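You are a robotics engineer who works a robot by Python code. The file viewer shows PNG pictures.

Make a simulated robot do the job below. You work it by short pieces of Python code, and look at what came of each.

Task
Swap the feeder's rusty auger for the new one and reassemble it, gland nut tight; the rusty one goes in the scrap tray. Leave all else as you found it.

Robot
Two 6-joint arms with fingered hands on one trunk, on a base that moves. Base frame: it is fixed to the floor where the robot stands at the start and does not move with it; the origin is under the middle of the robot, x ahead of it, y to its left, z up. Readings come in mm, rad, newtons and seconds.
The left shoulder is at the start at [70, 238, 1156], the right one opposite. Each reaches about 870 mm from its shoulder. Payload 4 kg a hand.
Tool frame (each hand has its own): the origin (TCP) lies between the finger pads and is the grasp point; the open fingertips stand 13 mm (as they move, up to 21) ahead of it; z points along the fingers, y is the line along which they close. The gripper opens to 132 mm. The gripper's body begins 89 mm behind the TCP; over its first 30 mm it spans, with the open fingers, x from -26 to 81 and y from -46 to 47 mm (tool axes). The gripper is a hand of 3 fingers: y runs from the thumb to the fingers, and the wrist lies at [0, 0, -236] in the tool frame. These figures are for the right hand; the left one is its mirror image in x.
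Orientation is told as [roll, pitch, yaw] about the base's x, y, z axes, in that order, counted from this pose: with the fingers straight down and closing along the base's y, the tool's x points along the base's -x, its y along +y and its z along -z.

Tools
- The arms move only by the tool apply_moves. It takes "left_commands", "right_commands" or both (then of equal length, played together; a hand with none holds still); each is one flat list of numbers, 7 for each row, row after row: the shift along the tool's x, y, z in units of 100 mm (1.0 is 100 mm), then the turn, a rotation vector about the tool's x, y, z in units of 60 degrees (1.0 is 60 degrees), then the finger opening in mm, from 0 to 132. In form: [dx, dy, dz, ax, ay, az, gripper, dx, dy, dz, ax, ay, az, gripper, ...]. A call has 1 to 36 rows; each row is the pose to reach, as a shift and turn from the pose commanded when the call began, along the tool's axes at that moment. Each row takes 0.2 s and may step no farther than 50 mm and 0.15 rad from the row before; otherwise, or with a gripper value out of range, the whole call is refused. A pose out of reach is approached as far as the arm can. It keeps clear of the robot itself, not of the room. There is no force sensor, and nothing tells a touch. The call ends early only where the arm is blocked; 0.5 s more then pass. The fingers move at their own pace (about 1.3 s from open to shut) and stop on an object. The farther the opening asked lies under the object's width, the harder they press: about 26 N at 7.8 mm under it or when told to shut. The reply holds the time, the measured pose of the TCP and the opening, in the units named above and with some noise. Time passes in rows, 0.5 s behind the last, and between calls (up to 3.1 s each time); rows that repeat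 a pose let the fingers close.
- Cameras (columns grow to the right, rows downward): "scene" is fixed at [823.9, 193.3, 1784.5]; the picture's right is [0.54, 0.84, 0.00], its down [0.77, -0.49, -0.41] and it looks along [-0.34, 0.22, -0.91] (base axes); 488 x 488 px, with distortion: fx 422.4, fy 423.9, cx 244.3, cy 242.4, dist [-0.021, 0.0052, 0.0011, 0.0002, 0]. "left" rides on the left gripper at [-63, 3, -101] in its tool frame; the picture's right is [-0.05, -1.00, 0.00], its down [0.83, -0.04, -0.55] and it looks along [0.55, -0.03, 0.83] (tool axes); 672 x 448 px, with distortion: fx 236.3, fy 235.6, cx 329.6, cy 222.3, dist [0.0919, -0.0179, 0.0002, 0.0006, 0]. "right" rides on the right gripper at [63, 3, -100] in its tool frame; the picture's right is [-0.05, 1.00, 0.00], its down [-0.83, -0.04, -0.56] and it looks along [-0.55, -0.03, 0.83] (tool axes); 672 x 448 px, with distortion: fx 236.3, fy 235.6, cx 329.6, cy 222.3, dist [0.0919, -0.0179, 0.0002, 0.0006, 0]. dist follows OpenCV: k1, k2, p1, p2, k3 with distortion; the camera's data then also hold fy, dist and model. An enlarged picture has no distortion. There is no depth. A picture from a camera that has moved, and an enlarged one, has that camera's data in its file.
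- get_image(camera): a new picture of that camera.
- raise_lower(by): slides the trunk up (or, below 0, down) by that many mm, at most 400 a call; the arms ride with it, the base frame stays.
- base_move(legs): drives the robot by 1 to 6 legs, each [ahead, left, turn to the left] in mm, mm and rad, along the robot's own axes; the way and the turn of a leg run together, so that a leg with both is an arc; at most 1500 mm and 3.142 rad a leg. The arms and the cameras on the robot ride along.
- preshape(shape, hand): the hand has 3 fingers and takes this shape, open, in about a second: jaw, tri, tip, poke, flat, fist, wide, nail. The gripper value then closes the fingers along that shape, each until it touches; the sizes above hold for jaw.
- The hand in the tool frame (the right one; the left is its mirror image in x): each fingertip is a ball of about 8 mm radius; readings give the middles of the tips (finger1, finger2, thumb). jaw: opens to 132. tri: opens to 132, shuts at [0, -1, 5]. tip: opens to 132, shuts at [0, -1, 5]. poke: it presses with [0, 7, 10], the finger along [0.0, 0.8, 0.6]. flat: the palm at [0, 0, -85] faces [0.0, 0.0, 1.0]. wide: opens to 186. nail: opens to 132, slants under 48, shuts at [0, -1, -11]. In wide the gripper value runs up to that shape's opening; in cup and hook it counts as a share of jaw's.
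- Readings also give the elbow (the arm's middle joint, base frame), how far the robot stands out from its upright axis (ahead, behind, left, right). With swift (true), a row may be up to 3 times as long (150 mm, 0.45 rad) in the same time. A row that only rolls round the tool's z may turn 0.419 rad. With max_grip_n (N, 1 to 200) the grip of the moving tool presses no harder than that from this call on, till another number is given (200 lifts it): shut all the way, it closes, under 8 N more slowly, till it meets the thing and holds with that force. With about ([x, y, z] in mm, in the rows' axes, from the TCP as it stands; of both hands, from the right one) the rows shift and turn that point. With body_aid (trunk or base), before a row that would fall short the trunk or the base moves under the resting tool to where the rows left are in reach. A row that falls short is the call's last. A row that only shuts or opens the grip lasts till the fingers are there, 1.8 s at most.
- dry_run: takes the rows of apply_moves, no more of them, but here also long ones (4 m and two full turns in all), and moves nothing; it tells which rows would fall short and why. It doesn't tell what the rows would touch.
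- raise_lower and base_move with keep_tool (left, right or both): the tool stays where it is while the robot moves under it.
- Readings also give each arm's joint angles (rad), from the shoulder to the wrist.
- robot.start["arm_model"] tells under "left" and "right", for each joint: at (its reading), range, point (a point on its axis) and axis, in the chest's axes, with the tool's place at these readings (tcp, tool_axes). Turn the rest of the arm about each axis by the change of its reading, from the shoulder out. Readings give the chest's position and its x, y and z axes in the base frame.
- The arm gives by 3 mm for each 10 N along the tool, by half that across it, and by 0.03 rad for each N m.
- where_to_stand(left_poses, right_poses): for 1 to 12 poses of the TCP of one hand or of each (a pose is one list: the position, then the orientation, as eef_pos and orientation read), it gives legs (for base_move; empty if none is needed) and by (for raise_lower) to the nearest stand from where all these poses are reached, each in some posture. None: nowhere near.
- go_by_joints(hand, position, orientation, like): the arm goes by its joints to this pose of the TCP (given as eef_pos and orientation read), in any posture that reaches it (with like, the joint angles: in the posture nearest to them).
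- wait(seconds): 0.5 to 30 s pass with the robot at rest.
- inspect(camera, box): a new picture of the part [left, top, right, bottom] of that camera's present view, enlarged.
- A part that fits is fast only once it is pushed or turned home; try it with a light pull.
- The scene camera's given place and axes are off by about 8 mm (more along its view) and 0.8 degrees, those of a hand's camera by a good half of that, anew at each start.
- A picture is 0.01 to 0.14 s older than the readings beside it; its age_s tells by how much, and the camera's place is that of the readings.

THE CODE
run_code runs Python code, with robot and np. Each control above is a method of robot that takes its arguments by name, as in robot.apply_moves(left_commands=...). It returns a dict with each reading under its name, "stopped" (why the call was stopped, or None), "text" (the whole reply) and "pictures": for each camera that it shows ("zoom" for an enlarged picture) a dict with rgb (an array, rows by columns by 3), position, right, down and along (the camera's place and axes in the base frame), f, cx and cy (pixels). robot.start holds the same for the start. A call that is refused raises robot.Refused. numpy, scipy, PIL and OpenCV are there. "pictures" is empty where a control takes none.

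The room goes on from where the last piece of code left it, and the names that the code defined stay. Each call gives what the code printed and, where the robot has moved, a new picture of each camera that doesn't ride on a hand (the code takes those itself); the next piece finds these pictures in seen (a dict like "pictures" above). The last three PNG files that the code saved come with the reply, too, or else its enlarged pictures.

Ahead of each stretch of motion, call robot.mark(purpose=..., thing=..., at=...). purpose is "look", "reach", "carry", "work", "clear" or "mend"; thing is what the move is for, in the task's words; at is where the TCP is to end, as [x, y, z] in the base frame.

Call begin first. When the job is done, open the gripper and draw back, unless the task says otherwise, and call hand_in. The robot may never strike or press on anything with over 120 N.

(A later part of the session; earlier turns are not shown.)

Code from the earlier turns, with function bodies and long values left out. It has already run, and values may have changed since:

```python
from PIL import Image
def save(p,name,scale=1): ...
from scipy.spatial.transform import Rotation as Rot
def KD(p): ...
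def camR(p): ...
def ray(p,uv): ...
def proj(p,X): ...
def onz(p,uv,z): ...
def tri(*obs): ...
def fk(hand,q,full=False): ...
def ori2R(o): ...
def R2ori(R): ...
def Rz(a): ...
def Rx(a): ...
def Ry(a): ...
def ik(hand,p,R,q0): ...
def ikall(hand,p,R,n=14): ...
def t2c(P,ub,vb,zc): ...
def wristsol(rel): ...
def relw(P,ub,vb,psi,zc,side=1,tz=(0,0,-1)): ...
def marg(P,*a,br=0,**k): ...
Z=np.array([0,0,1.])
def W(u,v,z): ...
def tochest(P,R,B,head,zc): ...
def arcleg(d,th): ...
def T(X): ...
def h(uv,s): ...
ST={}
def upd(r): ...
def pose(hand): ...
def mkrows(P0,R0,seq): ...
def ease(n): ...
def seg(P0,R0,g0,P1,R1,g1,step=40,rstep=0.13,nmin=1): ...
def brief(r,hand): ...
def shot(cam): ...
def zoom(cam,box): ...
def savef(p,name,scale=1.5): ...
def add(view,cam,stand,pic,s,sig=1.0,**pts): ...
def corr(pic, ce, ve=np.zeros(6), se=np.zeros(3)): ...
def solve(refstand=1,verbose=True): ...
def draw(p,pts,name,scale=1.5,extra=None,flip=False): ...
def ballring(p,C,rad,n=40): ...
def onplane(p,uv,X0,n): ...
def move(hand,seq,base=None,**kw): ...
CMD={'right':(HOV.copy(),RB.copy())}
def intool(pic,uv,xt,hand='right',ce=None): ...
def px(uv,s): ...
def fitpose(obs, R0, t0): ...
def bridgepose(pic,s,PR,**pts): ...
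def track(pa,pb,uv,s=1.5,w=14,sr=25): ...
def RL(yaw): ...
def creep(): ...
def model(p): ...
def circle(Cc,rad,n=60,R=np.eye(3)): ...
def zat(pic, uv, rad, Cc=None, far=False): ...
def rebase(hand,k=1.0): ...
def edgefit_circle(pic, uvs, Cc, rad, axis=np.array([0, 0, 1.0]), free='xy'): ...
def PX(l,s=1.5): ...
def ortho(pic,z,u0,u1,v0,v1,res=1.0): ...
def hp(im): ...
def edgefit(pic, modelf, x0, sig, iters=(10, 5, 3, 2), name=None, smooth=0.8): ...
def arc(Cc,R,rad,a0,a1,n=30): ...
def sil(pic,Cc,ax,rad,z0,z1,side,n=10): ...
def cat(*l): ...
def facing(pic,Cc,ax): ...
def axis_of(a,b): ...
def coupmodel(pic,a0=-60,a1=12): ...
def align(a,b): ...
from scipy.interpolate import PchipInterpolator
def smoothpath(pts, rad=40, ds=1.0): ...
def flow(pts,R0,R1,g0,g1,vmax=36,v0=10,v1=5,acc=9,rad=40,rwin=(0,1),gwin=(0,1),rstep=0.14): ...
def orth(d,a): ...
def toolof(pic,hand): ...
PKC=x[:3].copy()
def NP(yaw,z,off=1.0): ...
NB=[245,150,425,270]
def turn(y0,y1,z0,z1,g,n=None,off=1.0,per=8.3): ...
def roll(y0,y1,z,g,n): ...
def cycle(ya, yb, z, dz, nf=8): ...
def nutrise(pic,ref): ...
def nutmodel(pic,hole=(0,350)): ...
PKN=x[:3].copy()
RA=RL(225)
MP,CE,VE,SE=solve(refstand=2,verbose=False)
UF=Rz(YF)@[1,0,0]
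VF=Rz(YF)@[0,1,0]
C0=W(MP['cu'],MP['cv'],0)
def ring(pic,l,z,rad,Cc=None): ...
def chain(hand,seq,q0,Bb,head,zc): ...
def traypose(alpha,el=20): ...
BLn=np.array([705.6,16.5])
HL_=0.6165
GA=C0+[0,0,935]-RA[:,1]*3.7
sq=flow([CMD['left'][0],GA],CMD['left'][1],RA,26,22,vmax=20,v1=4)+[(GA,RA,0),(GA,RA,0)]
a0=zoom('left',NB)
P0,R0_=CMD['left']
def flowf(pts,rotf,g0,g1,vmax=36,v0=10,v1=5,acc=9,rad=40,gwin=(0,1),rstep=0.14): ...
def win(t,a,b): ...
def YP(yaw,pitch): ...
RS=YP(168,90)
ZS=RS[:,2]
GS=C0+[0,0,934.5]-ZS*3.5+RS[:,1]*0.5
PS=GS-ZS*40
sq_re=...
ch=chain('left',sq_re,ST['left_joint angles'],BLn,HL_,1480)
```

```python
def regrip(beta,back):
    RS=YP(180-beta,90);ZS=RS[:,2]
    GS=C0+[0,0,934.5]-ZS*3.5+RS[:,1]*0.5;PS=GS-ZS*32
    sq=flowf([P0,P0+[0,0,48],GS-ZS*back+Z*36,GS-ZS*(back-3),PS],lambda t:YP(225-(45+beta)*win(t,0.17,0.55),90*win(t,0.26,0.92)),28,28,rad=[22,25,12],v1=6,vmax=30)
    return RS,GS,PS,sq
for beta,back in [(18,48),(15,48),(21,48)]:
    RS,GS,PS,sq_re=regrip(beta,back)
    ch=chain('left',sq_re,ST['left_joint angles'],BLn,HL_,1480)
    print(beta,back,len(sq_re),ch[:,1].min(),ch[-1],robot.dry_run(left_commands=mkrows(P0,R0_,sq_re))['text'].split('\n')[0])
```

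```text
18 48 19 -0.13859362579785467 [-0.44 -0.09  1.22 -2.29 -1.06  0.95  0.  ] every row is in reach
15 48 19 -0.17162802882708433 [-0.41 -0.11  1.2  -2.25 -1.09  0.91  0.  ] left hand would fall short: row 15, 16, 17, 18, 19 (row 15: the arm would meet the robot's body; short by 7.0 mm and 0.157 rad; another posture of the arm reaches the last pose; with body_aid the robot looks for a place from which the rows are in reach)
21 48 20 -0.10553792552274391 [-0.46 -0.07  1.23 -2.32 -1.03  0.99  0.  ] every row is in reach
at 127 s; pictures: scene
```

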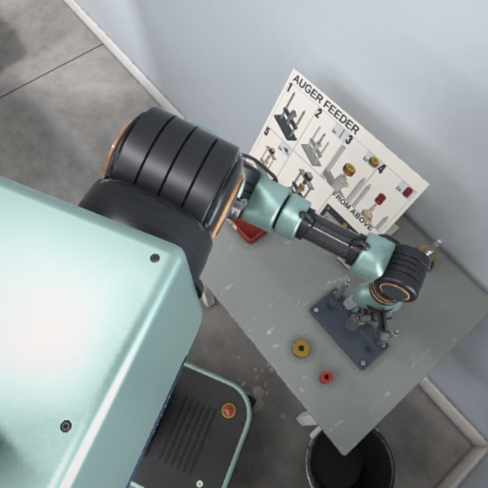

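```python
def handpts(g):
    t=g/2+8;dip=t+12;pip=40+0.27*g
    out=[]
    for x_,sg in((12,1),(-12,1),(0,-1)):
        J=[np.array([x_,sg*t,5.]),np.array([x_,sg*dip,-13.]),np.array([x_,sg*(pip+(3 if sg<0 else 0)),-45.]),np.array([x_,sg*36,-92.])]
        for a,b,rr in zip(J[:-1],J[1:],(8.5,10,11)):
            for s_ in np.linspace(0,1,6): out.append(np.r_[a+(b-a)*s_,rr])
    for y_ in(-22,0,22):
        for z_ in(-114,-135): out.append([0,y_,z_,27])
    for x_ in(-40,-55,-68): out.append([x_,3,-103,14])
    for z_ in(-160,-190,-236): out.append([0,0,z_,55])
    return np.array(out)
def clear(seq,augertop=952):
    obs={'postL':(C0-66*UF,790,988,7),'postR':(C0+66*UF,790,988,7),'barrel':(C0,800,897,17),'nut':(PKN*[1,1,0],780,785,20),'coup':(PKC*[1,1,0],780,800,13)}
    if augertop: obs['auger']=(C0,900,augertop-5,7)
    res={k:999 for k in obs}
    for (p0,R0,g0),(p1,R1,g1) in zip(seq[:-1],seq[1:]):
      for s_ in (0,.33,.66,1):
        p=p0+(p1-p0)*s_;R=R0@Rot.from_rotvec(s_*Rot.from_matrix(R0.T@R1).as_rotvec()).as_matrix()
        H=handpts(max(g1,10));X=p+H[:,:3]@R.T
        for k,(c_,z0,z1,rr) in obs.items():
            d=np.sqrt(((X[:,:2]-c_[:2])**2).sum(1)+(X[:,2]-np.clip(X[:,2],z0,z1))**2)-rr-H[:,3]
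            res[k]=min(res[k],round(float(d.min()),1))
    return res
RS,GS,PS,sq_re=regrip(19,48)
print(clear(sq_re),clear([(PS,RS,28),(GS,RS,26)]))
RT=RL(85);PT=W(-364,33,794)
def totray(P_,R_):
    return flowf([P_,P_+[0,0,112],W(-90,-70,1050),W(-330,-10,960),PT+[0,0,70],PT],lambda t:YP(161-76*win(t,0.3,0.85),90-90*win(t,0.33,0.85)),0,0,rad=[12,60,60,35],v0=5,v1=4,vmax=40)
sq_tr=totray(GS,RS);print(len(sq_tr))
ch=chain('left',sq_re+[(GS,RS,0)]+sq_tr,ST['left_joint angles'],BLn,HL_,1480)[len(sq_re)+1:]
for (p,R,g),q in zip(sq_tr,ch): print(T(p).round(),'tip',T(p+R@[-106,0,3.5]).round(),q)
test=[sq_re[i] for i in (3,7,11,14,16,len(sq_re)-1)]+[(GS,RS,0)]+sq_tr
print(robot.dry_run(left_commands=mkrows(P0,R0_,test[:36]))['text'])
```

```text
{'postL': 15.9, 'postR': 12.3, 'barrel': 20.2, 'nut': 48.2, 'coup': 85.4, 'auger': 6.3} {'postL': 7.3, 'postR': 29.7, 'barrel': 7.9, 'nut': 47.6, 'coup': 79.2, 'auger': 5.1}
29
[  9.  15. 939.] tip [ 10.  18. 833.] [-0.4  -0.04  1.23 -2.24 -1.    0.93  0.  ]
[  9.  15. 950.] tip [ 10.  18. 844.] [-0.43 -0.04  1.3  -2.22 -0.98  0.89  0.  ]
[  9.  15. 968.] tip [ 10.  18. 862.] [-0.47 -0.04  1.39 -2.19 -0.95  0.84  0.  ]
[  9.  15. 992.] tip [ 10.  18. 886.] [-0.53 -0.04  1.52 -2.15 -0.9   0.76  0.  ]
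[   9.   15. 1025.] tip [ 10.  18. 919.] [-0.59 -0.05  1.67 -2.09 -0.85  0.66  0.  ]
[  -8.    0. 1047.] tip [ -7.   4. 941.] [-0.68 -0.07  1.79 -2.1  -0.83  0.64  0.  ]
[ -39.  -26. 1048.] tip [-37. -22. 942.] [-0.78 -0.11  1.82 -2.19 -0.86  0.73  0.  ]
[ -71.  -49. 1048.] tip [-70. -45. 942.] [-0.89 -0.11  1.83 -2.28 -0.89  0.85  0.  ]
[-106.  -59. 1041.] tip [-109.  -64.  936.] [-1.03 -0.01  1.89 -2.26 -0.83  0.94  0.  ]
[-132.  -59. 1034.] tip [-140.  -73.  929.] [-1.14  0.13  1.93 -2.17 -0.77  0.97  0.  ]
[-152.  -54. 1027.] tip [-168.  -76.  924.] [-1.15  0.23  1.89 -2.14 -0.76  1.01 16.25]
[-172.  -49. 1019.] tip [-196.  -77.  920.] [-1.15  0.32  1.82 -2.15 -0.75  1.09 35.23]
[-191.  -45. 1012.] tip [-225.  -78.  917.] [-1.15  0.41  1.74 -2.21 -0.74  1.21 52.52]
[-208.  -40. 1006.] tip [-252.  -76.  916.] [-1.15  0.49  1.64 -2.32 -0.73  1.37 67.34]
[-226.  -36.  999.] tip [-281.  -73.  916.] [-1.15  0.59  1.53 -2.49 -0.74  1.58 79.64]
[-244.  -32.  992.] tip [-309.  -68.  917.] [-1.15  0.69  1.42 -2.68 -0.75  1.82 88.69]
[-261.  -27.  986.] tip [-336.  -61.  919.] [-1.15  0.79  1.33 -2.86 -0.77  2.03 94.31]
[-279.  -23.  979.] tip [-363.  -53.  921.] [ -1.15   0.81   1.32  -2.86  -0.69   1.99 100.3 ]
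[-297.  -17.  971.] tip [-388.  -42.  923.] [ -1.15   0.82   1.33  -2.86  -0.57   1.93 107.15]
[-314.  -11.  959.] tip [-412.  -29.  922.] [ -1.15   0.86   1.41  -2.86  -0.3    1.86 110.8 ]
[-330.   -3.  943.] tip [-432.  -12.  917.] [-1.15  1.12  1.33 -0.74  0.55 -0.13 79.46]
[-343.    7.  922.] tip [-448.    7.  907.] [-1.15  1.15  1.45 -1.39  0.46  0.47 59.47]
[-354.   21.  891.] tip [-460.   30.  887.] [-1.15  1.13  1.51 -1.85  0.46  0.82 27.75]
[-361.   30.  863.] tip [-467.   38.  859.] [-1.15  1.08  1.47 -1.84  0.39  0.74  3.02]
[-364.   33.  838.] tip [-469.   41.  835.] [-1.03  0.96  1.37 -1.84  0.46  0.6   0.  ]
[-364.   33.  819.] tip [-470.   42.  815.] [-0.93  0.88  1.28 -1.86  0.51  0.51  0.  ]
[-364.   33.  805.] tip [-470.   42.  802.] [-0.86  0.83  1.22 -1.86  0.53  0.45  0.  ]
[-364.   33.  798.] tip [-470.   42.  794.] [-0.83  0.81  1.18 -1.87  0.54  0.41  0.  ]
[-364.   33.  794.] tip [-470.   42.  790.] [-0.81  0.8   1.16 -1.87  0.54  0.39  0.  ]
left hand would fall short: row 18, 19, 20, 21, 22, 23, 24, 25, 26, 27, 28, 29, 30, 31, 32, 33, 34, 35, 36 (row 18: joint 1 at its end (1 is at the shoulder); short by 17.0 mm and 0.105 rad; another posture of the arm reaches the last pose; with body_aid the robot looks for a place from which the rows are in reach)
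left fingertips at the last pose, as now bent (base frame): [[393.0, 507.0, 791.0], [417.0, 511.0, 792.0], [405.0, 514.0, 792.0]]
at 127 s; pictures: scene
```

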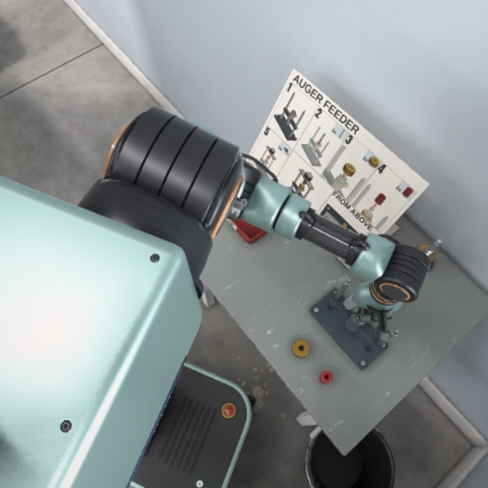

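```python
PT=W(-365,38,795)
def totray(P_,up=True):
    pts=([P_,P_+[0,0,112]] if up else [P_])+[W(-70,15,1045),W(-200,45,940),W(-340,45,865),PT+[0,0,45],PT]
    a=0.2 if up else 0.0
    w=lambda t,x0,x1: win(t,a+(1-a)*x0,a+(1-a)*x1)
    return flowf(pts,lambda t:YP(161-61*w(t,0.35,0.85),90-90*w(t,0.0,0.42)),0,0,rad=([12] if up else [])+[50,60,30,20],v0=5,v1=4,vmax=40)
sq_tr=totray(GS);print(len(sq_tr))
ch=chain('left',sq_re+[(GS,RS,0)]+sq_tr,ST['left_joint angles'],BLn,HL_,1480)[len(sq_re)+1:]
for (p,R,g),q in zip(sq_tr,ch): print(T(p).round(),'tip',T(p+R@[-106,0,3.5]).round(),q)
test=[sq_re[i] for i in (3,8,13,16)]+[(GS,RS,0)]+sq_tr[3:]
print(len(test),robot.dry_run(left_commands=mkrows(P0,R0_,test[:36]))['text'],clear(sq_tr,None))
```

```text
29
[  9.  15. 939.] tip [ 10.  18. 833.] [-0.4  -0.04  1.23 -2.24 -1.    0.93  0.  ]
[  9.  15. 950.] tip [ 10.  18. 844.] [-0.43 -0.04  1.3  -2.22 -0.98  0.89  0.  ]
[  9.  15. 968.] tip [ 10.  18. 862.] [-0.47 -0.04  1.39 -2.19 -0.95  0.84  0.  ]
[  9.  15. 993.] tip [ 10.  18. 887.] [-0.53 -0.04  1.52 -2.15 -0.9   0.76  0.  ]
[   9.   15. 1025.] tip [ 10.  18. 919.] [-0.59 -0.05  1.68 -2.09 -0.85  0.66  0.  ]
[ -15.   15. 1046.] tip [-16.  12. 940.] [-0.7  -0.02  1.85 -1.92 -0.79  0.53  0.  ]
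[ -35.   15. 1046.] tip [-41.  -2. 941.] [-0.78  0.04  1.99 -1.64 -0.74  0.32  0.  ]
[ -52.   16. 1043.] tip [-62. -14. 942.] [-0.85  0.12  2.1  -1.33 -0.76  0.12  0.  ]
[ -67.   17. 1039.] tip [-81. -26. 943.] [-0.9   0.25  2.19 -1.02 -0.84 -0.03  0.  ]
[ -80.   19. 1033.] tip [-98. -36. 944.] [-0.93  0.42  2.26 -0.76 -0.96 -0.08  0.  ]
[ -92.   21. 1026.] tip [-114.  -45.  945.] [-0.97  0.64  2.3  -0.51 -1.07 -0.02  0.  ]
[-104.   23. 1018.] tip [-129.  -53.  948.] [-1.02  0.93  2.31 -0.28 -1.13  0.14  0.  ]
[-115.   25. 1009.] tip [-143.  -59.  950.] [-1.13  1.33  2.3  -0.07 -1.08  0.46  0.  ]
[-126.   28.  999.] tip [-157.  -63.  954.] [-1.15  1.51  2.25  0.11 -1.    0.55  9.66]
[-139.   31.  990.] tip [-171.  -65.  957.] [-1.13  1.57  2.18  0.32 -0.88  0.46 18.24]
[-153.   34.  978.] tip [-188.  -64.  960.] [-1.09  1.57  2.07  0.62 -0.76  0.17 22.79]
[-169.   37.  966.] tip [-211.  -59.  960.] [-1.07  1.57  1.94  0.96 -0.66 -0.22 20.6 ]
[-193.   41.  948.] tip [-249.  -49.  944.] [-1.15  1.57  1.87  1.01 -0.55 -0.43 16.84]
[-216.   44.  933.] tip [-283.  -39.  930.] [-1.15  1.49  1.81  1.03 -0.53 -0.68 13.97]
[-237.   45.  920.] tip [-315.  -27.  917.] [-1.15  1.41  1.76  1.05 -0.51 -0.92 11.73]
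[-259.   45.  908.] tip [-346.  -16.  905.] [-1.15  1.34  1.71  1.08 -0.49 -1.17  9.83]
[-281.   45.  896.] tip [-376.   -4.  893.] [-1.15  1.28  1.65  1.12 -0.47 -1.42  7.46]
[-307.   45.  883.] tip [-407.   10.  879.] [-1.15  1.21  1.59  1.18 -0.43 -1.71  3.62]
[-336.   44.  866.] tip [-440.   22.  862.] [-1.12  1.12  1.5   1.27 -0.42 -2.02  0.  ]
[-357.   40.  848.] tip [-461.   21.  844.] [-1.05  1.01  1.4   1.31 -0.45 -2.23  0.  ]
[-365.   38.  827.] tip [-469.   19.  823.] [-0.96  0.92  1.3   1.32 -0.5  -2.36  0.  ]
[-365.   38.  810.] tip [-469.   19.  806.] [-0.87  0.85  1.22  1.3  -0.53 -2.44  0.  ]
[-365.   38.  799.] tip [-469.   19.  795.] [-0.82  0.82  1.16  1.3  -0.54 -2.49  0.  ]
[-365.   38.  795.] tip [-469.   19.  792.] [-0.8   0.8   1.14  1.3  -0.55 -2.51  0.  ]
31 left hand would fall short: row 16, 17, 18, 19, 20, 21, 22, 23, 24, 25, 26, 27, 28, 29, 30, 31 (row 16: joint 1 at its end (1 is at the shoulder); short by 13.0 mm and 0.122 rad; another posture of the arm reaches the last pose; with body_aid the robot looks for a place from which the rows are in reach)
left fingertips at the last pose, as now bent (base frame): [[393.0, 509.0, 792.0], [415.0, 519.0, 793.0], [402.0, 519.0, 793.0]] {'postL': 12.2, 'postR': 36.0, 'barrel': 7.9, 'nut': 55.4, 'coup': 82.4}
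at 127 s; pictures: scene
```

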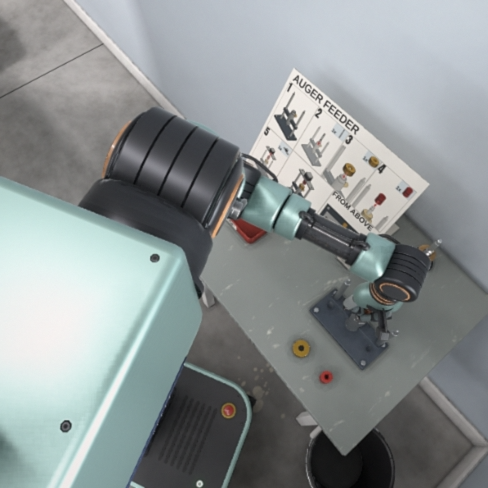

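```python
def fkw(hand,q,Bb,head,zc):
    P,R=fk(hand,q);return np.array([Bb[0],Bb[1],zc])+Rz(head)@P,Rz(head)@R
def jpath(hand,keys,q0,Bb,head,zc,g,step=42,rstep=0.14):
    # keys: list of (P,R,qguess or None); pchip through the joint solutions
    qs=[];q=np.array(q0)
    for P,R,qg in keys:
        q,e=ik(hand,*tochest(P,R,Bb,head,zc),q if qg is None else qg);assert e<0.5,(T(P),e);qs.append(q)
    qs=np.array(qs);d=np.r_[0,np.cumsum([max(np.linalg.norm(b[0]-a[0]),300*np.linalg.norm(Rot.from_matrix(a[1].T@b[1]).as_rotvec())) for a,b in zip(keys[:-1],keys[1:])])]
    sp=PchipInterpolator(d,qs);tt=np.linspace(0,d[-1],600);PR=[fkw(hand,sp(t),Bb,head,zc) for t in tt]
    out=[];last=0;n=0
    for i in range(1,600):
        rem=d[-1]-tt[i];lim=min(step,8+10*len(out),np.sqrt(16+9*rem))
        if np.linalg.norm(PR[i][0]-PR[last][0])>lim or np.linalg.norm(Rot.from_matrix(PR[last][1].T@PR[i][1]).as_rotvec())>rstep:
            last=i-1;out.append((*PR[last],g))
    out.append((keys[-1][0],keys[-1][1],g));return out
def augclear(seq,a,b,rad=8.5):
    m={'postL':999,'postR':999,'barrel':999}
    for p,R,g in seq:
        X=p+(np.array(a)+np.linspace(0,1,20)[:,None]*(np.array(b)-np.array(a)))@R.T
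        for k,(c_,z0,z1,rr) in {'postL':(C0-66*UF,790,988,7),'postR':(C0+66*UF,790,988,7),'barrel':(C0,800,897,17)}.items():
            m[k]=min(m[k],round(float((np.sqrt(((X[:,:2]-c_[:2])**2).sum(1)+(X[:,2]-np.clip(X[:,2],z0,z1))**2)-rr-rad).min()),1))
    return m
qU=np.array([-0.64,-0.05,0,1.76,-2.05,-0.82,0.6])
def totray(Pu):
    return jpath('left',[(Pu,RS,qU),(W(-45,-10,1035),YP(161,60),None),(W(-135,-15,945),YP(155,22),None),(W(-340,30,860),YP(108,0),np.array([-1,1,0,1.4,1.3,-0.45,-2.2])),(PT+[0,0,22],YP(100,0),None),(PT,YP(100,0),None)],qU,BLn,HL_,1480,0)
PU=GS+[0,0,110]
sq_tr=totray(PU);print(len(sq_tr))
ch=chain('left',sq_tr,qU,BLn,HL_,1480)
for (p,R,g),q in zip(sq_tr,ch): print(T(p).round(),'tip',T(p+R@[-106,0,3.5]).round(),q)
test=[sq_re[i] for i in (3,8,13,16)]+[(GS,RS,0),(PU,RS,0)]+sq_tr
print(len(test),robot.dry_run(left_commands=mkrows(P0,R0_,test[:36]))['text'],clear(sq_tr,None),augclear(sq_tr,[18,0,3.5],[-108,0,3.5]))
```

```text
27
[   2.   17. 1047.] tip [  1.  18. 941.] [-0.63 -0.05  1.8  -1.98 -0.82  0.53  0.  ]
[ -14.   19. 1054.] tip [-21.  13. 949.] [-0.68 -0.05  1.91 -1.8  -0.8   0.33  0.  ]
[ -31.   18. 1063.] tip [-45.  -1. 960.] [-0.76 -0.02  2.07 -1.51 -0.79  0.04  0.  ]
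[ -38.    8. 1059.] tip [-56. -23. 960.] [-0.81  0.02  2.18 -1.24 -0.78 -0.16  0.  ]
[ -43.   -6. 1041.] tip [-60. -50. 946.] [-0.85  0.05  2.22 -1.04 -0.78 -0.23  0.  ]
[ -51.  -19. 1016.] tip [-65. -76. 928.] [-0.88  0.11  2.22 -0.87 -0.79 -0.23  0.  ]
[-64. -24. 992.] tip [-81. -91. 912.] [-0.92  0.27  2.21 -0.65 -0.81 -0.22  0.  ]
[-82. -18. 975.] tip [-108.  -92.  903.] [-0.95  0.49  2.2  -0.43 -0.85 -0.19  0.  ]
[-101.   -8.  963.] tip [-137.  -87.  902.] [-0.97  0.71  2.19 -0.22 -0.89 -0.16  0.  ]
[-124.   -8.  952.] tip [-165.  -92.  902.] [-0.99  0.87  2.17 -0.02 -0.92 -0.15  0.  ]
[-145.  -24.  938.] tip [-184. -115.  901.] [-1.01  0.92  2.15  0.15 -0.92 -0.15  0.  ]
[-166.  -44.  923.] tip [-209. -138.  900.] [-1.04  0.96  2.11  0.32 -0.87 -0.25  0.  ]
[-187.  -57.  908.] tip [-238. -149.  896.] [-1.06  1.    2.04  0.5  -0.79 -0.43  0.  ]
[-207.  -59.  896.] tip [-268. -145.  890.] [-1.08  1.03  1.96  0.67 -0.69 -0.68  0.  ]
[-228.  -49.  884.] tip [-301. -126.  880.] [-1.1   1.05  1.86  0.82 -0.6  -0.95  0.  ]
[-252.  -31.  875.] tip [-335.  -98.  869.] [-1.11  1.06  1.77  0.95 -0.52 -1.22  0.  ]
[-277.  -12.  868.] tip [-366.  -68.  861.] [-1.12  1.07  1.68  1.04 -0.47 -1.45  0.  ]
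[-300.    6.  864.] tip [-395.  -41.  857.] [-1.12  1.07  1.61  1.11 -0.44 -1.63  0.  ]
[-323.   21.  861.] tip [-422.  -18.  856.] [-1.12  1.08  1.55  1.16 -0.43 -1.79  0.  ]
[-345.   32.  860.] tip [-446.    1.  857.] [-1.12  1.08  1.5   1.21 -0.42 -1.92  0.  ]
[-361.   41.  848.] tip [-464.   16.  846.] [-1.06  1.02  1.41  1.26 -0.45 -2.12  0.  ]
[-364.   40.  832.] tip [-468.   19.  829.] [-0.98  0.94  1.33  1.3  -0.49 -2.3   0.  ]
[-365.   38.  817.] tip [-469.   19.  814.] [-0.91  0.88  1.26  1.31 -0.51 -2.4   0.  ]
[-366.   38.  807.] tip [-470.   20.  803.] [-0.86  0.84  1.2   1.31 -0.53 -2.46  0.  ]
[-366.   38.  800.] tip [-470.   19.  796.] [-0.83  0.82  1.17  1.3  -0.54 -2.49  0.  ]
[-365.   38.  796.] tip [-469.   19.  793.] [-0.81  0.81  1.15  1.3  -0.55 -2.5   0.  ]
[-365.   38.  795.] tip [-469.   19.  792.] [-0.8   0.8   1.14  1.3  -0.55 -2.51  0.  ]
33 every row is in reach
left fingertips at the last pose, as now bent (base frame): [[393.0, 509.0, 792.0], [415.0, 519.0, 793.0], [402.0, 519.0, 793.0]] {'postL': 15.0, 'postR': 58.0, 'barrel': 89.7, 'nut': 164.1, 'coup': 175.3} {'postL': 4.6, 'postR': 58.3, 'barrel': 17.4}
at 127 s; pictures: scene
```

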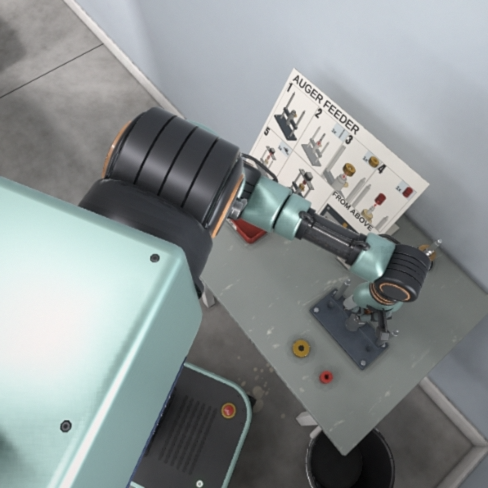

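```python
robot.mark(purpose='mend',thing='rusty auger, grip anew from the side',at=list(GS))
r=move('left',[(P0,R0_,14),(P0,R0_,28)])
a1=zoom('left',NB);save(a1,'c.png',1.5)
assert min(t[1] for t in ST['left_fingertips'][:2])>18
r=move('left',sq_re)
L9=shot('left');save(L9,'a.png',1.5);lo=zoom('left',[200,130,470,310]);save(lo,'b.png',1.5)
```

```text
t 129.1 stopped None | left T [  5.89  15.74 934.5 ] ori [  0.34   0.   -38.45] gap 28.4 q [-0.225, 0.546, 0.0, 1.799, 0.529, -1.538, 0.401] zc 1480.0
   left joints allow a turn about the tool's z of [3.316, -2.618]
  err [-0.91 -0.36 -0.5 ] [ 0.27 -0.21 -0.17] tips [[-11.8, 22.4, 5.0], [12.8, 22.8, 5.7], [-0.2, -22.9, 4.3]]
Traceback (most recent call last):
  File "code68", line 6, in <module>
    r=move('left',sq_re)
  File "code23", line 12, in move
    r=upd(robot.apply_moves(**{hand+'_commands':mkrows(P0,R0,seq)},**kw))
          ~~~~~~~~~~~~~~~~~^^^^^^^^^^^^^^^^^^^^^^^^^^^^^^^^^^^^^^^^^^^^^
Refused: row 18 steps farther than a row can; nothing moved
at 129 s; pictures: scene, c.png
```

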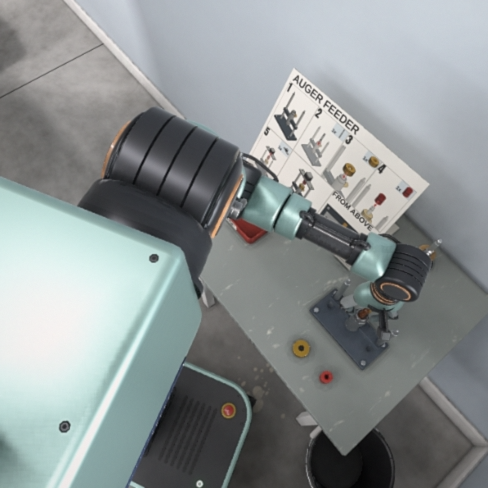

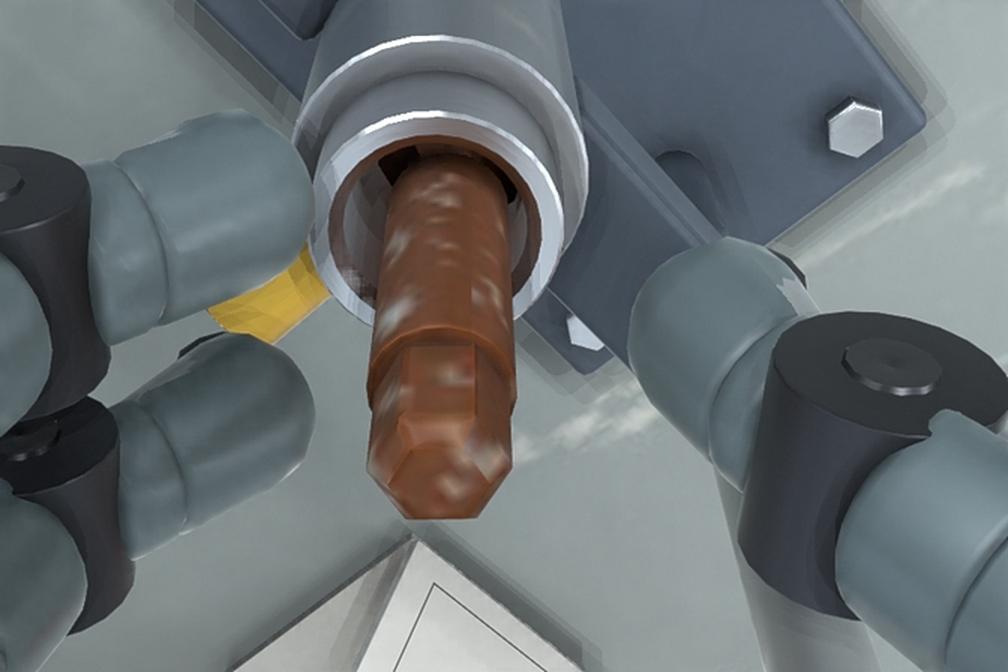

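```python
def fix(P0,R0,seq,lim=0.147):
    out=[];pp,Rp_,gp=P0,R0,seq[0][2]
    for p,R,g in seq:
        rv=Rot.from_matrix(Rp_.T@R).as_rotvec()
        drv=np.linalg.norm(Rot.from_matrix(R0.T@R).as_rotvec()-Rot.from_matrix(R0.T@Rp_).as_rotvec())
        pure=np.linalg.norm(p-pp)<1e-6 and np.linalg.norm(rv[:2])<1e-6 and abs(rv[2])<0.41
        n=1 if pure else int(max(1,np.ceil(np.linalg.norm(p-pp)/49),np.ceil(np.linalg.norm(rv)/lim)))
        for k in range(1,n+1): out.append((pp+(p-pp)*k/n,Rp_@Rot.from_rotvec(rv*k/n).as_matrix(),g))
        pp,Rp_,gp=p,R,g
    return out
print([round(np.linalg.norm(Rot.from_matrix(a[1].T@b[1]).as_rotvec()),3) for a,b in zip(sq_re[:-1],sq_re[1:])])
sq=fix(*CMD['left'],sq_re);print(len(sq))
r=move('left',sq)
L9=shot('left');save(L9,'a.png',1.5);lo=zoom('left',[200,130,470,310]);save(lo,'b.png',1.5)
```

```text
[np.float64(0.064), np.float64(0.12), np.float64(0.121), np.float64(0.127), np.float64(0.125), np.float64(0.132), np.float64(0.13), np.float64(0.131), np.float64(0.136), np.float64(0.137), np.float64(0.148), np.float64(0.13), np.float64(0.134), np.float64(0.134), np.float64(0.142), np.float64(0.145), np.float64(0.179), np.float64(0.016), np.float64(0.0)]
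22
t 133.9 stopped None | left T [ -1.5  -15.13 935.3 ] ori [140.66  89.78  38.22] gap 27.5 q [-0.454, -0.08, 0.0, 1.23, -2.306, -1.047, 0.97] zc 1480.6
   left joints allow a turn about the tool's z of [3.84, -1.92]
  err [-0.04  0.03  0.8 ] [ 0.13 -0.17 -0.16] tips [[-11.8, 22.4, 5.0], [12.0, 21.9, 5.4], [-0.2, -22.9, 4.3]]
at 134 s; pictures: scene, a.png, b.png
```

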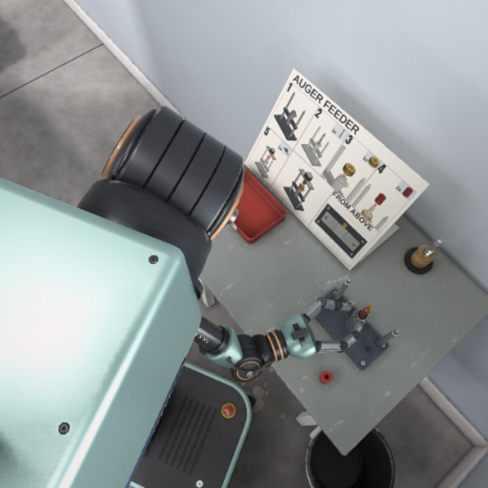

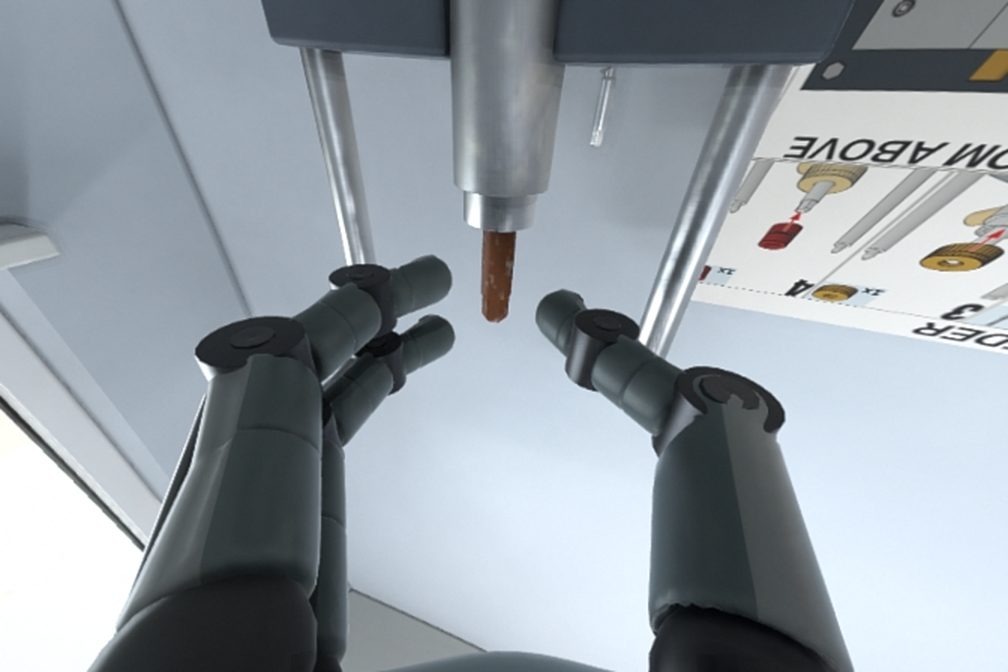

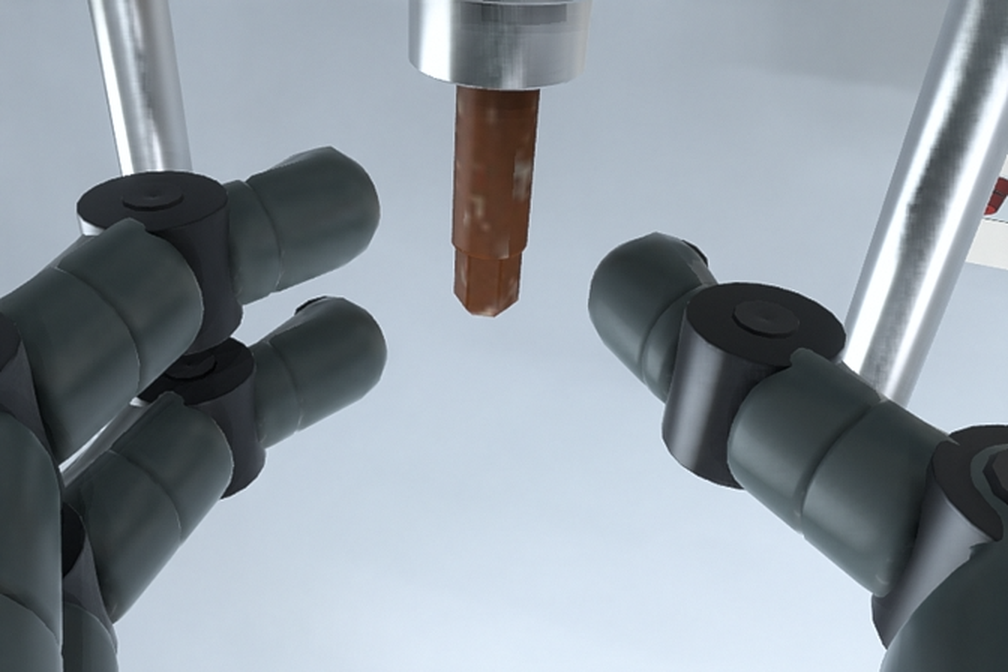

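```python
lp=zoom('left',[235,90,445,230])
c=corr(lp,CE['left'])
def feedring(pic):
    def m(x):
        Cc=C0+x[:3];R=facing(pic,Cc,Z)
        return cat(arc(Cc+Z*910.1,R,13.45,-70,70,16),arc(Cc+Z*897.8,R,17.05,-70,-45,4),arc(Cc+Z*897.8,R,17.05,45,70,4),sil(pic,Cc,Z,17.05,884,896,1),sil(pic,Cc,Z,17.05,884,896,-1),sil(pic,Cc,Z,13.5,902,909,1,5),sil(pic,Cc,Z,13.5,902,909,-1,5))
    return m
x,e=edgefit(c,feedring(c),[0,0,0],[2,2,3],name='a.png');print(x,e,RS.T@x)
c=corr(lo,CE['left']);P,R=toolof(lo,'left')
for n,uv in [('shoulder L',(452,247)),('shoulder R',(528,248)),('top L',(454,293)),('top R',(519,296))]:
    X=onplane(c,px(uv,1.5),C0,ZS:=RS[:,2]);print(n,T(X),R.T@(X-P))
```

```text
[-0.38  1.71  1.7 ] 0.22753148990610797 [ 1.7  -0.73  1.59]
shoulder L [ 14.25  17.   943.63] [ 8.26  5.23 34.9 ]
shoulder R [  1.88  21.18 943.19] [ 7.84 -7.83 34.89]
top L [ 13.65  17.2  952.79] [17.42  4.61 34.93]
top R [  2.68  20.91 952.86] [17.5  -6.97 34.93]
at 134 s; pictures: a.png
```

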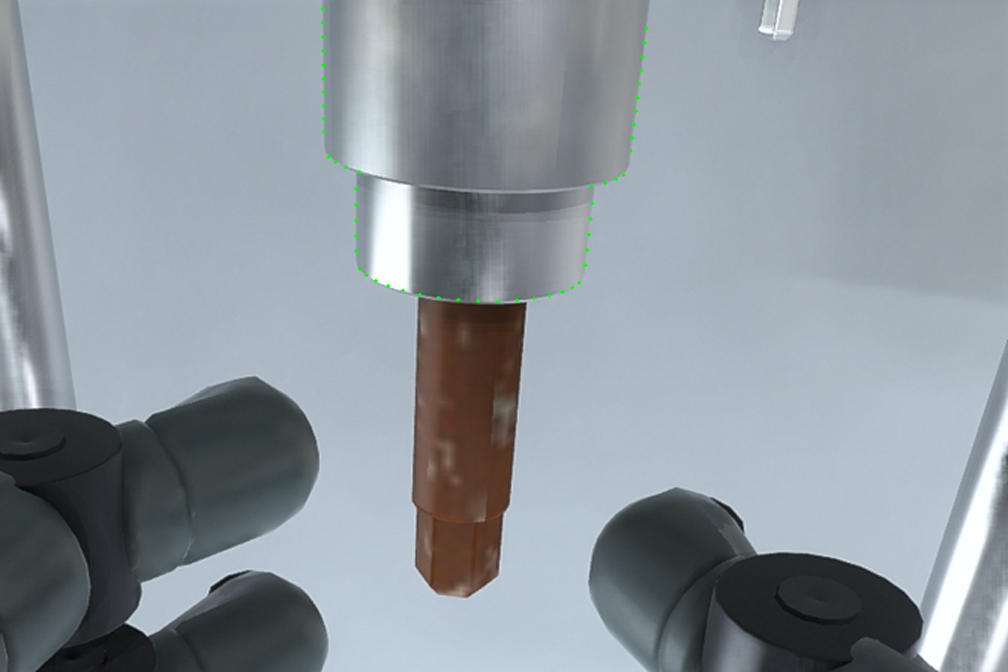

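```python
GS=PS+RS[:,2]*32.5-RS[:,1]*0.8+Z*0.3
robot.mark(purpose='reach',thing='rusty auger',at=list(GS))
sq=flow([PS,GS],RS,RS,28,24,vmax=14,v0=8,v1=4)+[(GS,RS,0),(GS,RS,0)]
r=move('left',sq)
a2=zoom('left',[200,130,470,310]);save(a2,'b.png',1.5)
```

```text
t 136.4 stopped None | left T [  7.89  15.62 935.1 ] ori [112.24  89.84   9.8 ] gap 7.6 q [-0.403, -0.033, 0.0, 1.216, -2.246, -1.014, 0.949] zc 1480.6
   left joints allow a turn about the tool's z of [3.84, -1.92]
  err [-0.27 -0.3   0.3 ] [ 0.03 -0.16 -0.16] tips [[-11.8, 12.2, 5.6], [11.8, 11.4, 5.0], [0.3, -9.5, 3.1]]
at 136 s; pictures: scene, b.png
```

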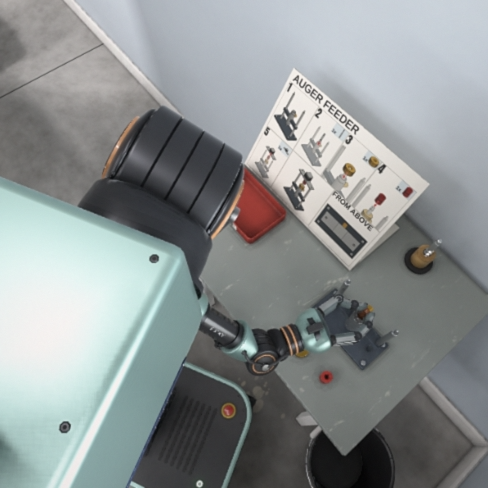

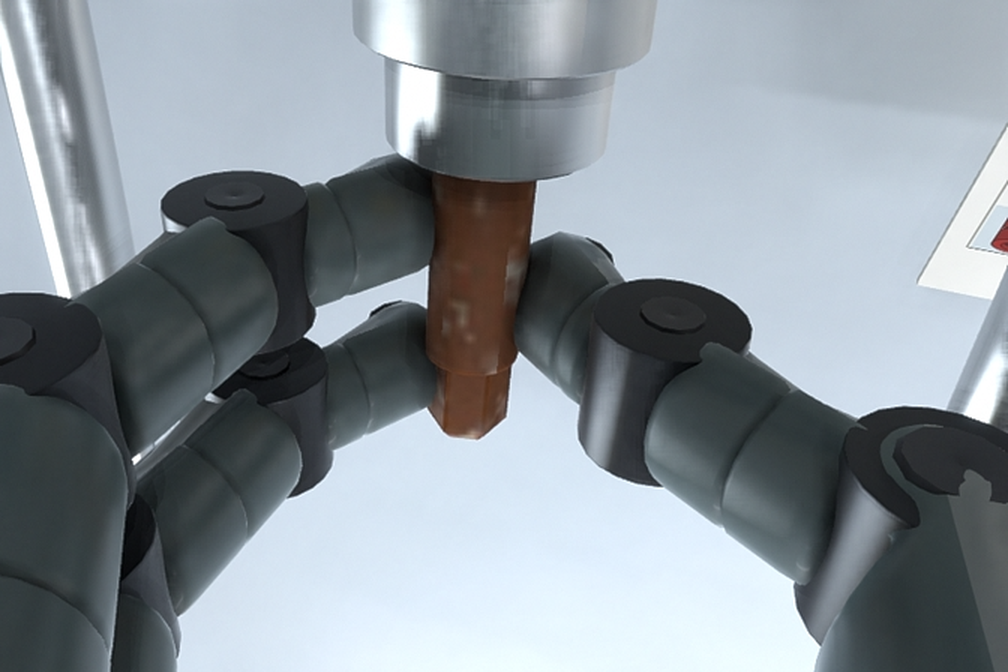

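```python
G2=GS-RS[:,1]*1.6;PU=G2+[0,0,112]
robot.mark(purpose='carry',thing='rusty auger, out of the barrel',at=list(PU))
sq=[(G2+[0,0,d],RS,0) for d in (1,5,12,22,35,50,66,82,96,106,112)]
r=move('left',sq)
L10=shot('left');save(L10,'a.png',1.5);a3=zoom('left',[170,0,500,310]);save(a3,'b.png',1.5);_=creep()
```

```text
t 139.7 stopped None | left T [   5.92   16.04 1046.1 ] ori [124.27  89.9   21.72] gap 0.2 q [-0.634, -0.044, 0.0, 1.775, -2.051, -0.826, 0.609] zc 1480.6
   left joints allow a turn about the tool's z of [3.491, -2.269]
  err [-0.7  -0.44 -0.7 ] [ 0.04 -0.1  -0.28] tips [[-12.3, 2.4, 5.3], [12.3, 1.8, 3.4], [0.1, -0.2, 1.4]]
bridge [[0.4, -1.0], [0.5, 1.0], [-0.0, -0.2], [0.1, 0.2], [-1.4, 0.5]] 34.3
at 140 s; pictures: scene, a.png, b.png
```

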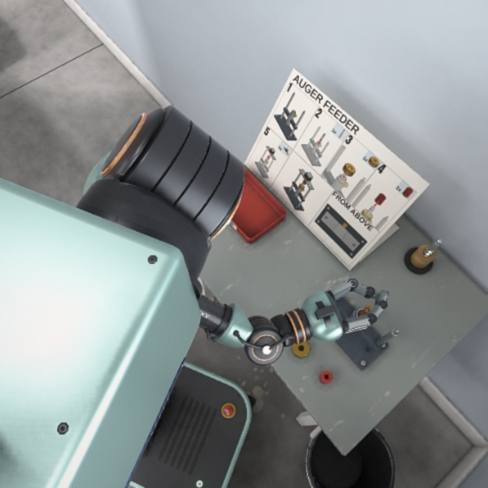

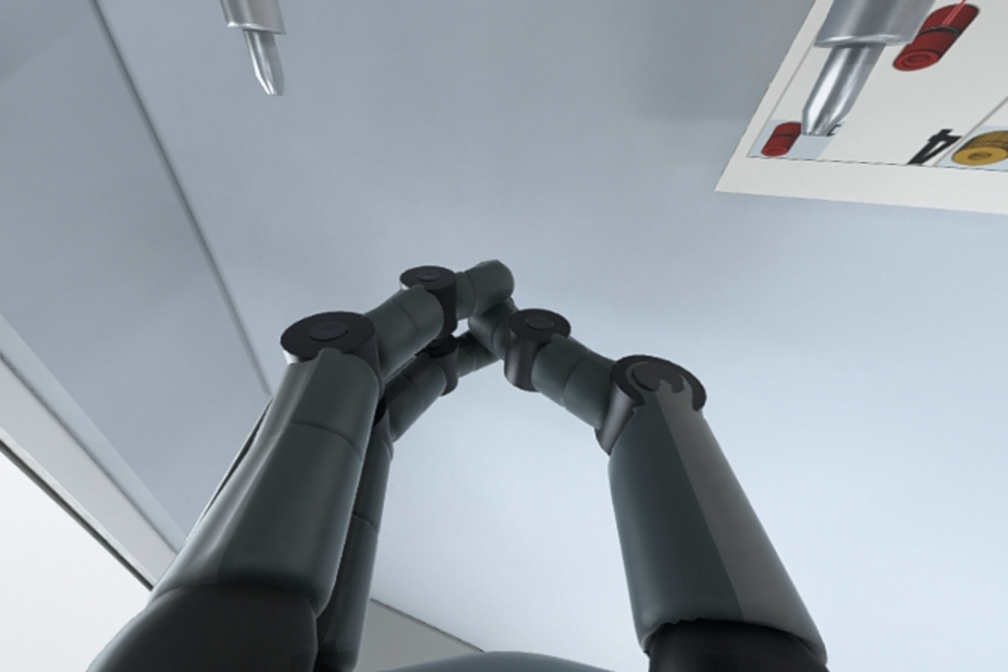

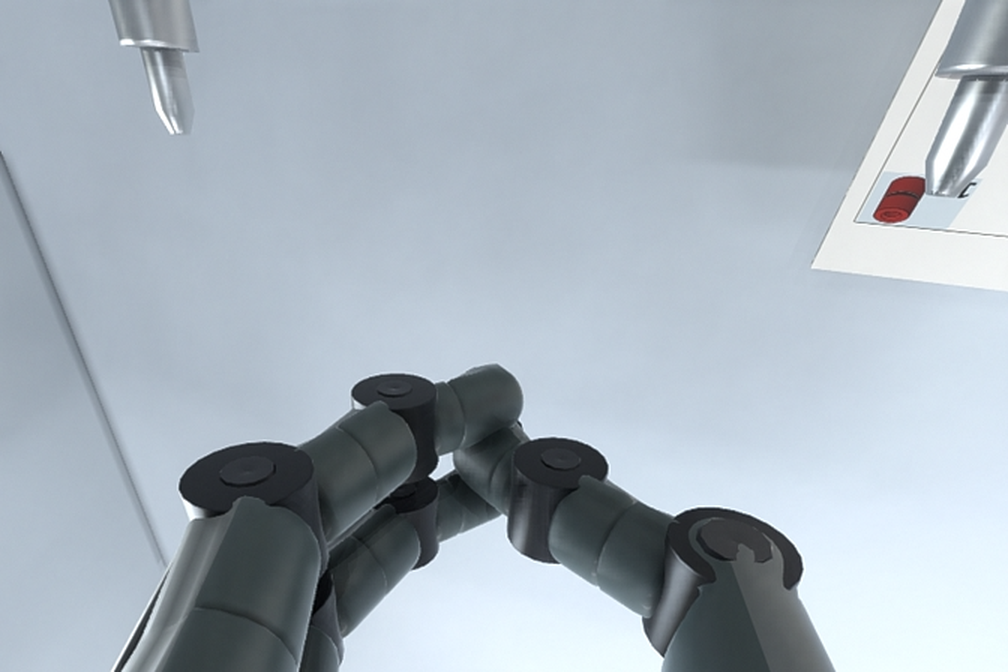

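```python
s1=zoom('scene',[325,272,407,354]);save(s1,'a.png',2)
c=corr(s1,CE['scene']);print(proj(c,[C0+Z*952,C0+Z*910])*2)
```

```text
[[507.99 444.86]
 [443.04 504.96]]
at 140 s; pictures: a.png
```

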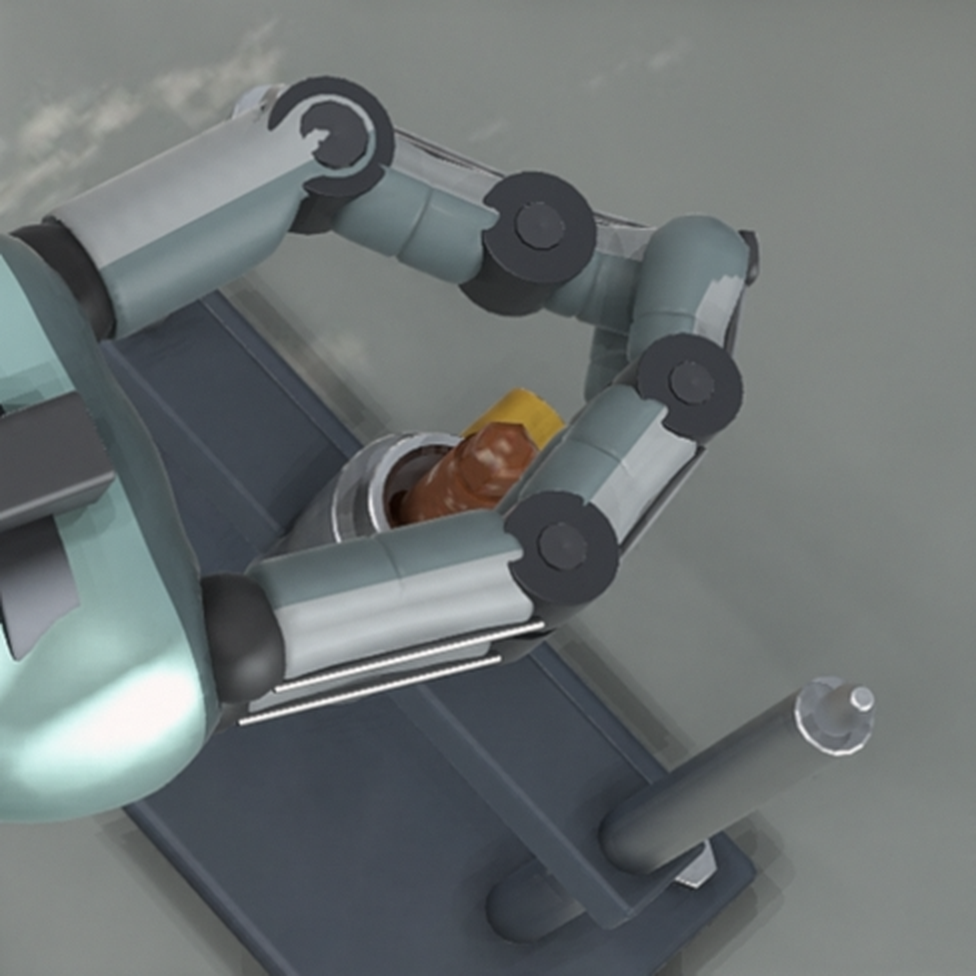

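```python
c=corr(a2,CE['left']);P,R=toolof(a2,'left')
tips=[P+R@np.array(t) for t in [[-11.8,12.2,5.6],[11.8,11.4,5.0],[0.3,-9.5,3.1]]]
def fr2(pic):
    def m(x):
        Cc=C0+x[:3];R=facing(pic,Cc,Z)
        return cat(arc(Cc+Z*910.1,R,13.45,-70,-30,8),arc(Cc+Z*910.1,R,13.45,30,70,8),arc(Cc+Z*897.8,R,17.05,-70,-45,4),arc(Cc+Z*897.8,R,17.05,45,70,4),sil(pic,Cc,Z,17.05,892,896,1,4),sil(pic,Cc,Z,17.05,892,896,-1,4),sil(pic,Cc,Z,13.5,902,909,1,5),sil(pic,Cc,Z,13.5,902,909,-1,5))
    return m
x,e=edgefit(c,fr2(c),[0,1.5,1.5],[2,2,3]);print(x,e,'axis in tool',R.T@(C0+x+Z*934-P))
xo=x
for uv in [(427,358),(517,360),(433,182),(535,182)]: 
    for zt in (-2,1,4): print(uv,zt,(R.T@(onplane(c,px(uv,1.5),P+R[:,2]*zt,R[:,2])-P)).round(1),end=' ')
    print()
draw(c,sum([ballring(c,t,8) for t in tips],[]),'a.png',extra=[(fr2(c)(xo)[0],(255,0,0))])
im=np.asarray(Image.open('a.png')).astype(float);im=255*(im/255)**0.6
Image.fromarray(im.astype(np.uint8)).crop((250,100,750,480)).resize((1250,950),Image.LANCZOS).save('a.png')
```

```text
[ 0.01 -0.36  1.56] 0.2545317767202242 axis in tool [0.1 0.1 3.8]
(427, 358) -2 [ 6.   7.8 -2. ] (427, 358) 1 [8.1 7.9 1. ] (427, 358) 4 [10.2  8.   4. ] 
(517, 360) -2 [ 5.8 -4.5 -2. ] (517, 360) 1 [ 7.8 -4.7  1. ] (517, 360) 4 [ 9.9 -5.   4. ] 
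(433, 182) -2 [-19.7   7.4  -2. ] (433, 182) 1 [-18.4   7.5   1. ] (433, 182) 4 [-17.1   7.6   4. ] 
(535, 182) -2 [-20.3  -4.8  -2. ] (535, 182) 1 [-19.   -5.1   1. ] (535, 182) 4 [-17.7  -5.3   4. ]
at 140 s; pictures: a.png
```

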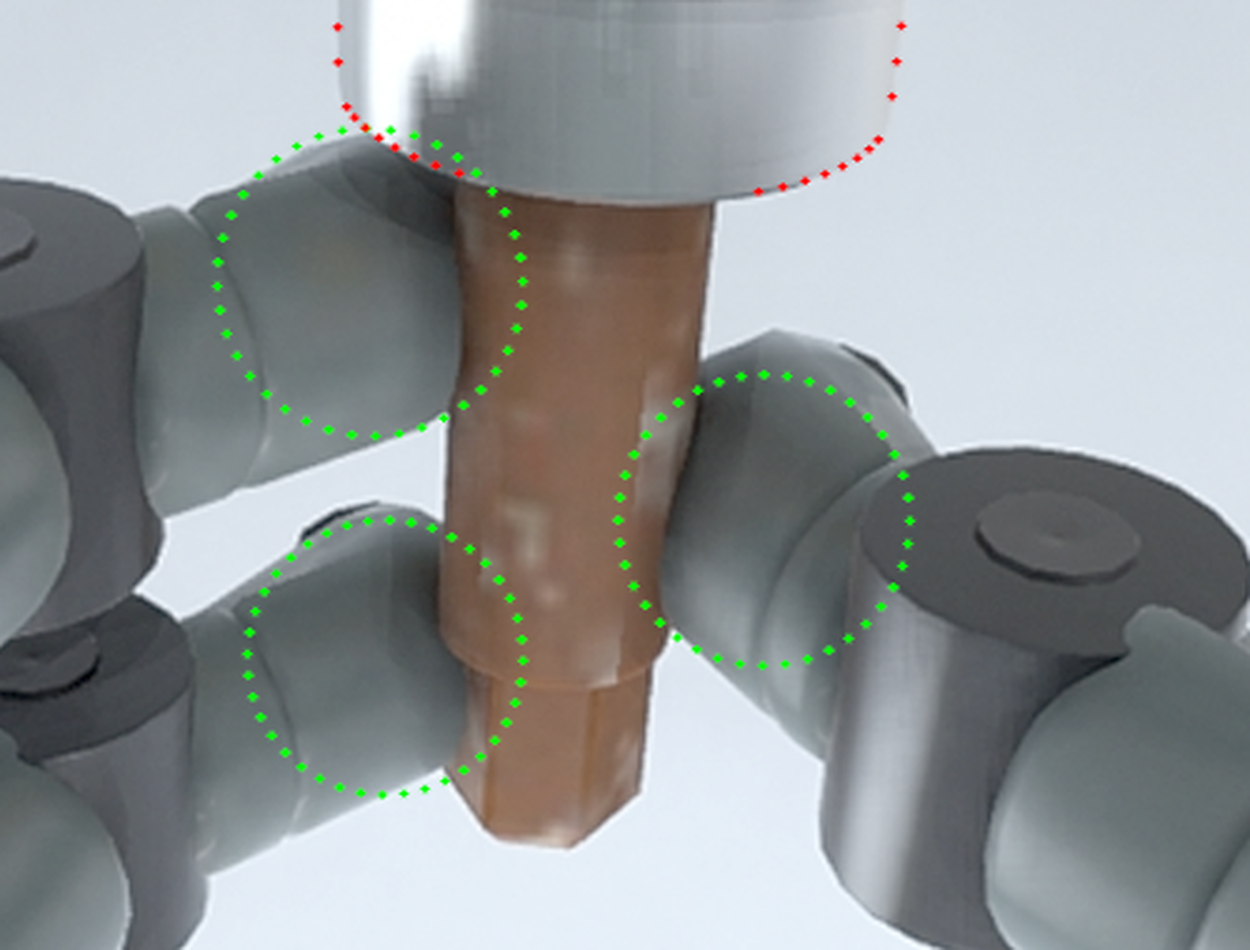

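```python
G3=GS-RS[:,2]*2.0-RS[:,1]*0.9+Z*0.8
robot.mark(purpose='mend',thing='rusty auger, grip again',at=list(G3))
P0,R0_=CMD['left']
sq=[(P0+(G3-P0)*s_,RS,26) for s_ in (0.08,0.25,0.48,0.7,0.87,0.96,1.0)]
r=move('left',sq)
AB=[245,140,425,260]
a4=zoom('left',AB);save(a4,'a.png',1.5)
r=move('left',[(G3,RS,0),(G3,RS,0)])
a5=zoom('left',AB);save(a5,'b.png',1.5)
robot.mark(purpose='carry',thing='rusty auger, out of the barrel',at=list(G3+[0,0,112]))
r=move('left',[(G3+Z*2,RS,0),(G3+Z*4,RS,0),(G3+Z*6,RS,0)])
a6=zoom('left',AB);save(a6,'c.png',1.5)
```

```text
t 141.4 stopped None | left T [  6.5   14.87 935.9 ] ori [141.52  89.78  38.96] gap 25.5 q [-0.41, -0.031, 0.0, 1.223, -2.248, -1.014, 0.949] zc 1480.6
   left joints allow a turn about the tool's z of [3.84, -1.92]
  err [-0.26  0.57  0.3 ] [ 0.14 -0.17 -0.28] tips [[-11.9, 21.0, 4.9], [12.3, 21.2, 5.3], [0.9, -21.8, 3.4]]
t 143.0 stopped None | left T [  6.31  14.99 935.8 ] ori [120.21  89.9   17.7 ] gap 8.1 q [-0.41, -0.031, 0.0, 1.225, -2.244, -1.012, 0.948] zc 1480.6
   left joints allow a turn about the tool's z of [3.84, -1.92]
  err [-0.46  0.67  0.2 ] [ 0.03 -0.1  -0.22] tips [[-12.3, 13.9, 5.4], [12.0, 13.0, 4.7], [-0.1, -10.1, 4.0]]
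t 143.9 stopped None | left T [  7.87  15.42 941.3 ] ori [110.29  89.95   7.73] gap 8.1 q [-0.422, -0.035, 0.0, 1.253, -2.239, -1.002, 0.93] zc 1480.6
   left joints allow a turn about the tool's z of [3.84, -2.094]
  err [ 1.04  1.27 -0.3 ] [ 0.01 -0.05 -0.28] tips [[-12.2, 13.0, 4.8], [12.0, 13.0, 4.7], [-0.1, -10.1, 4.0]]
at 144 s; pictures: scene, a.png, b.png, c.png
```

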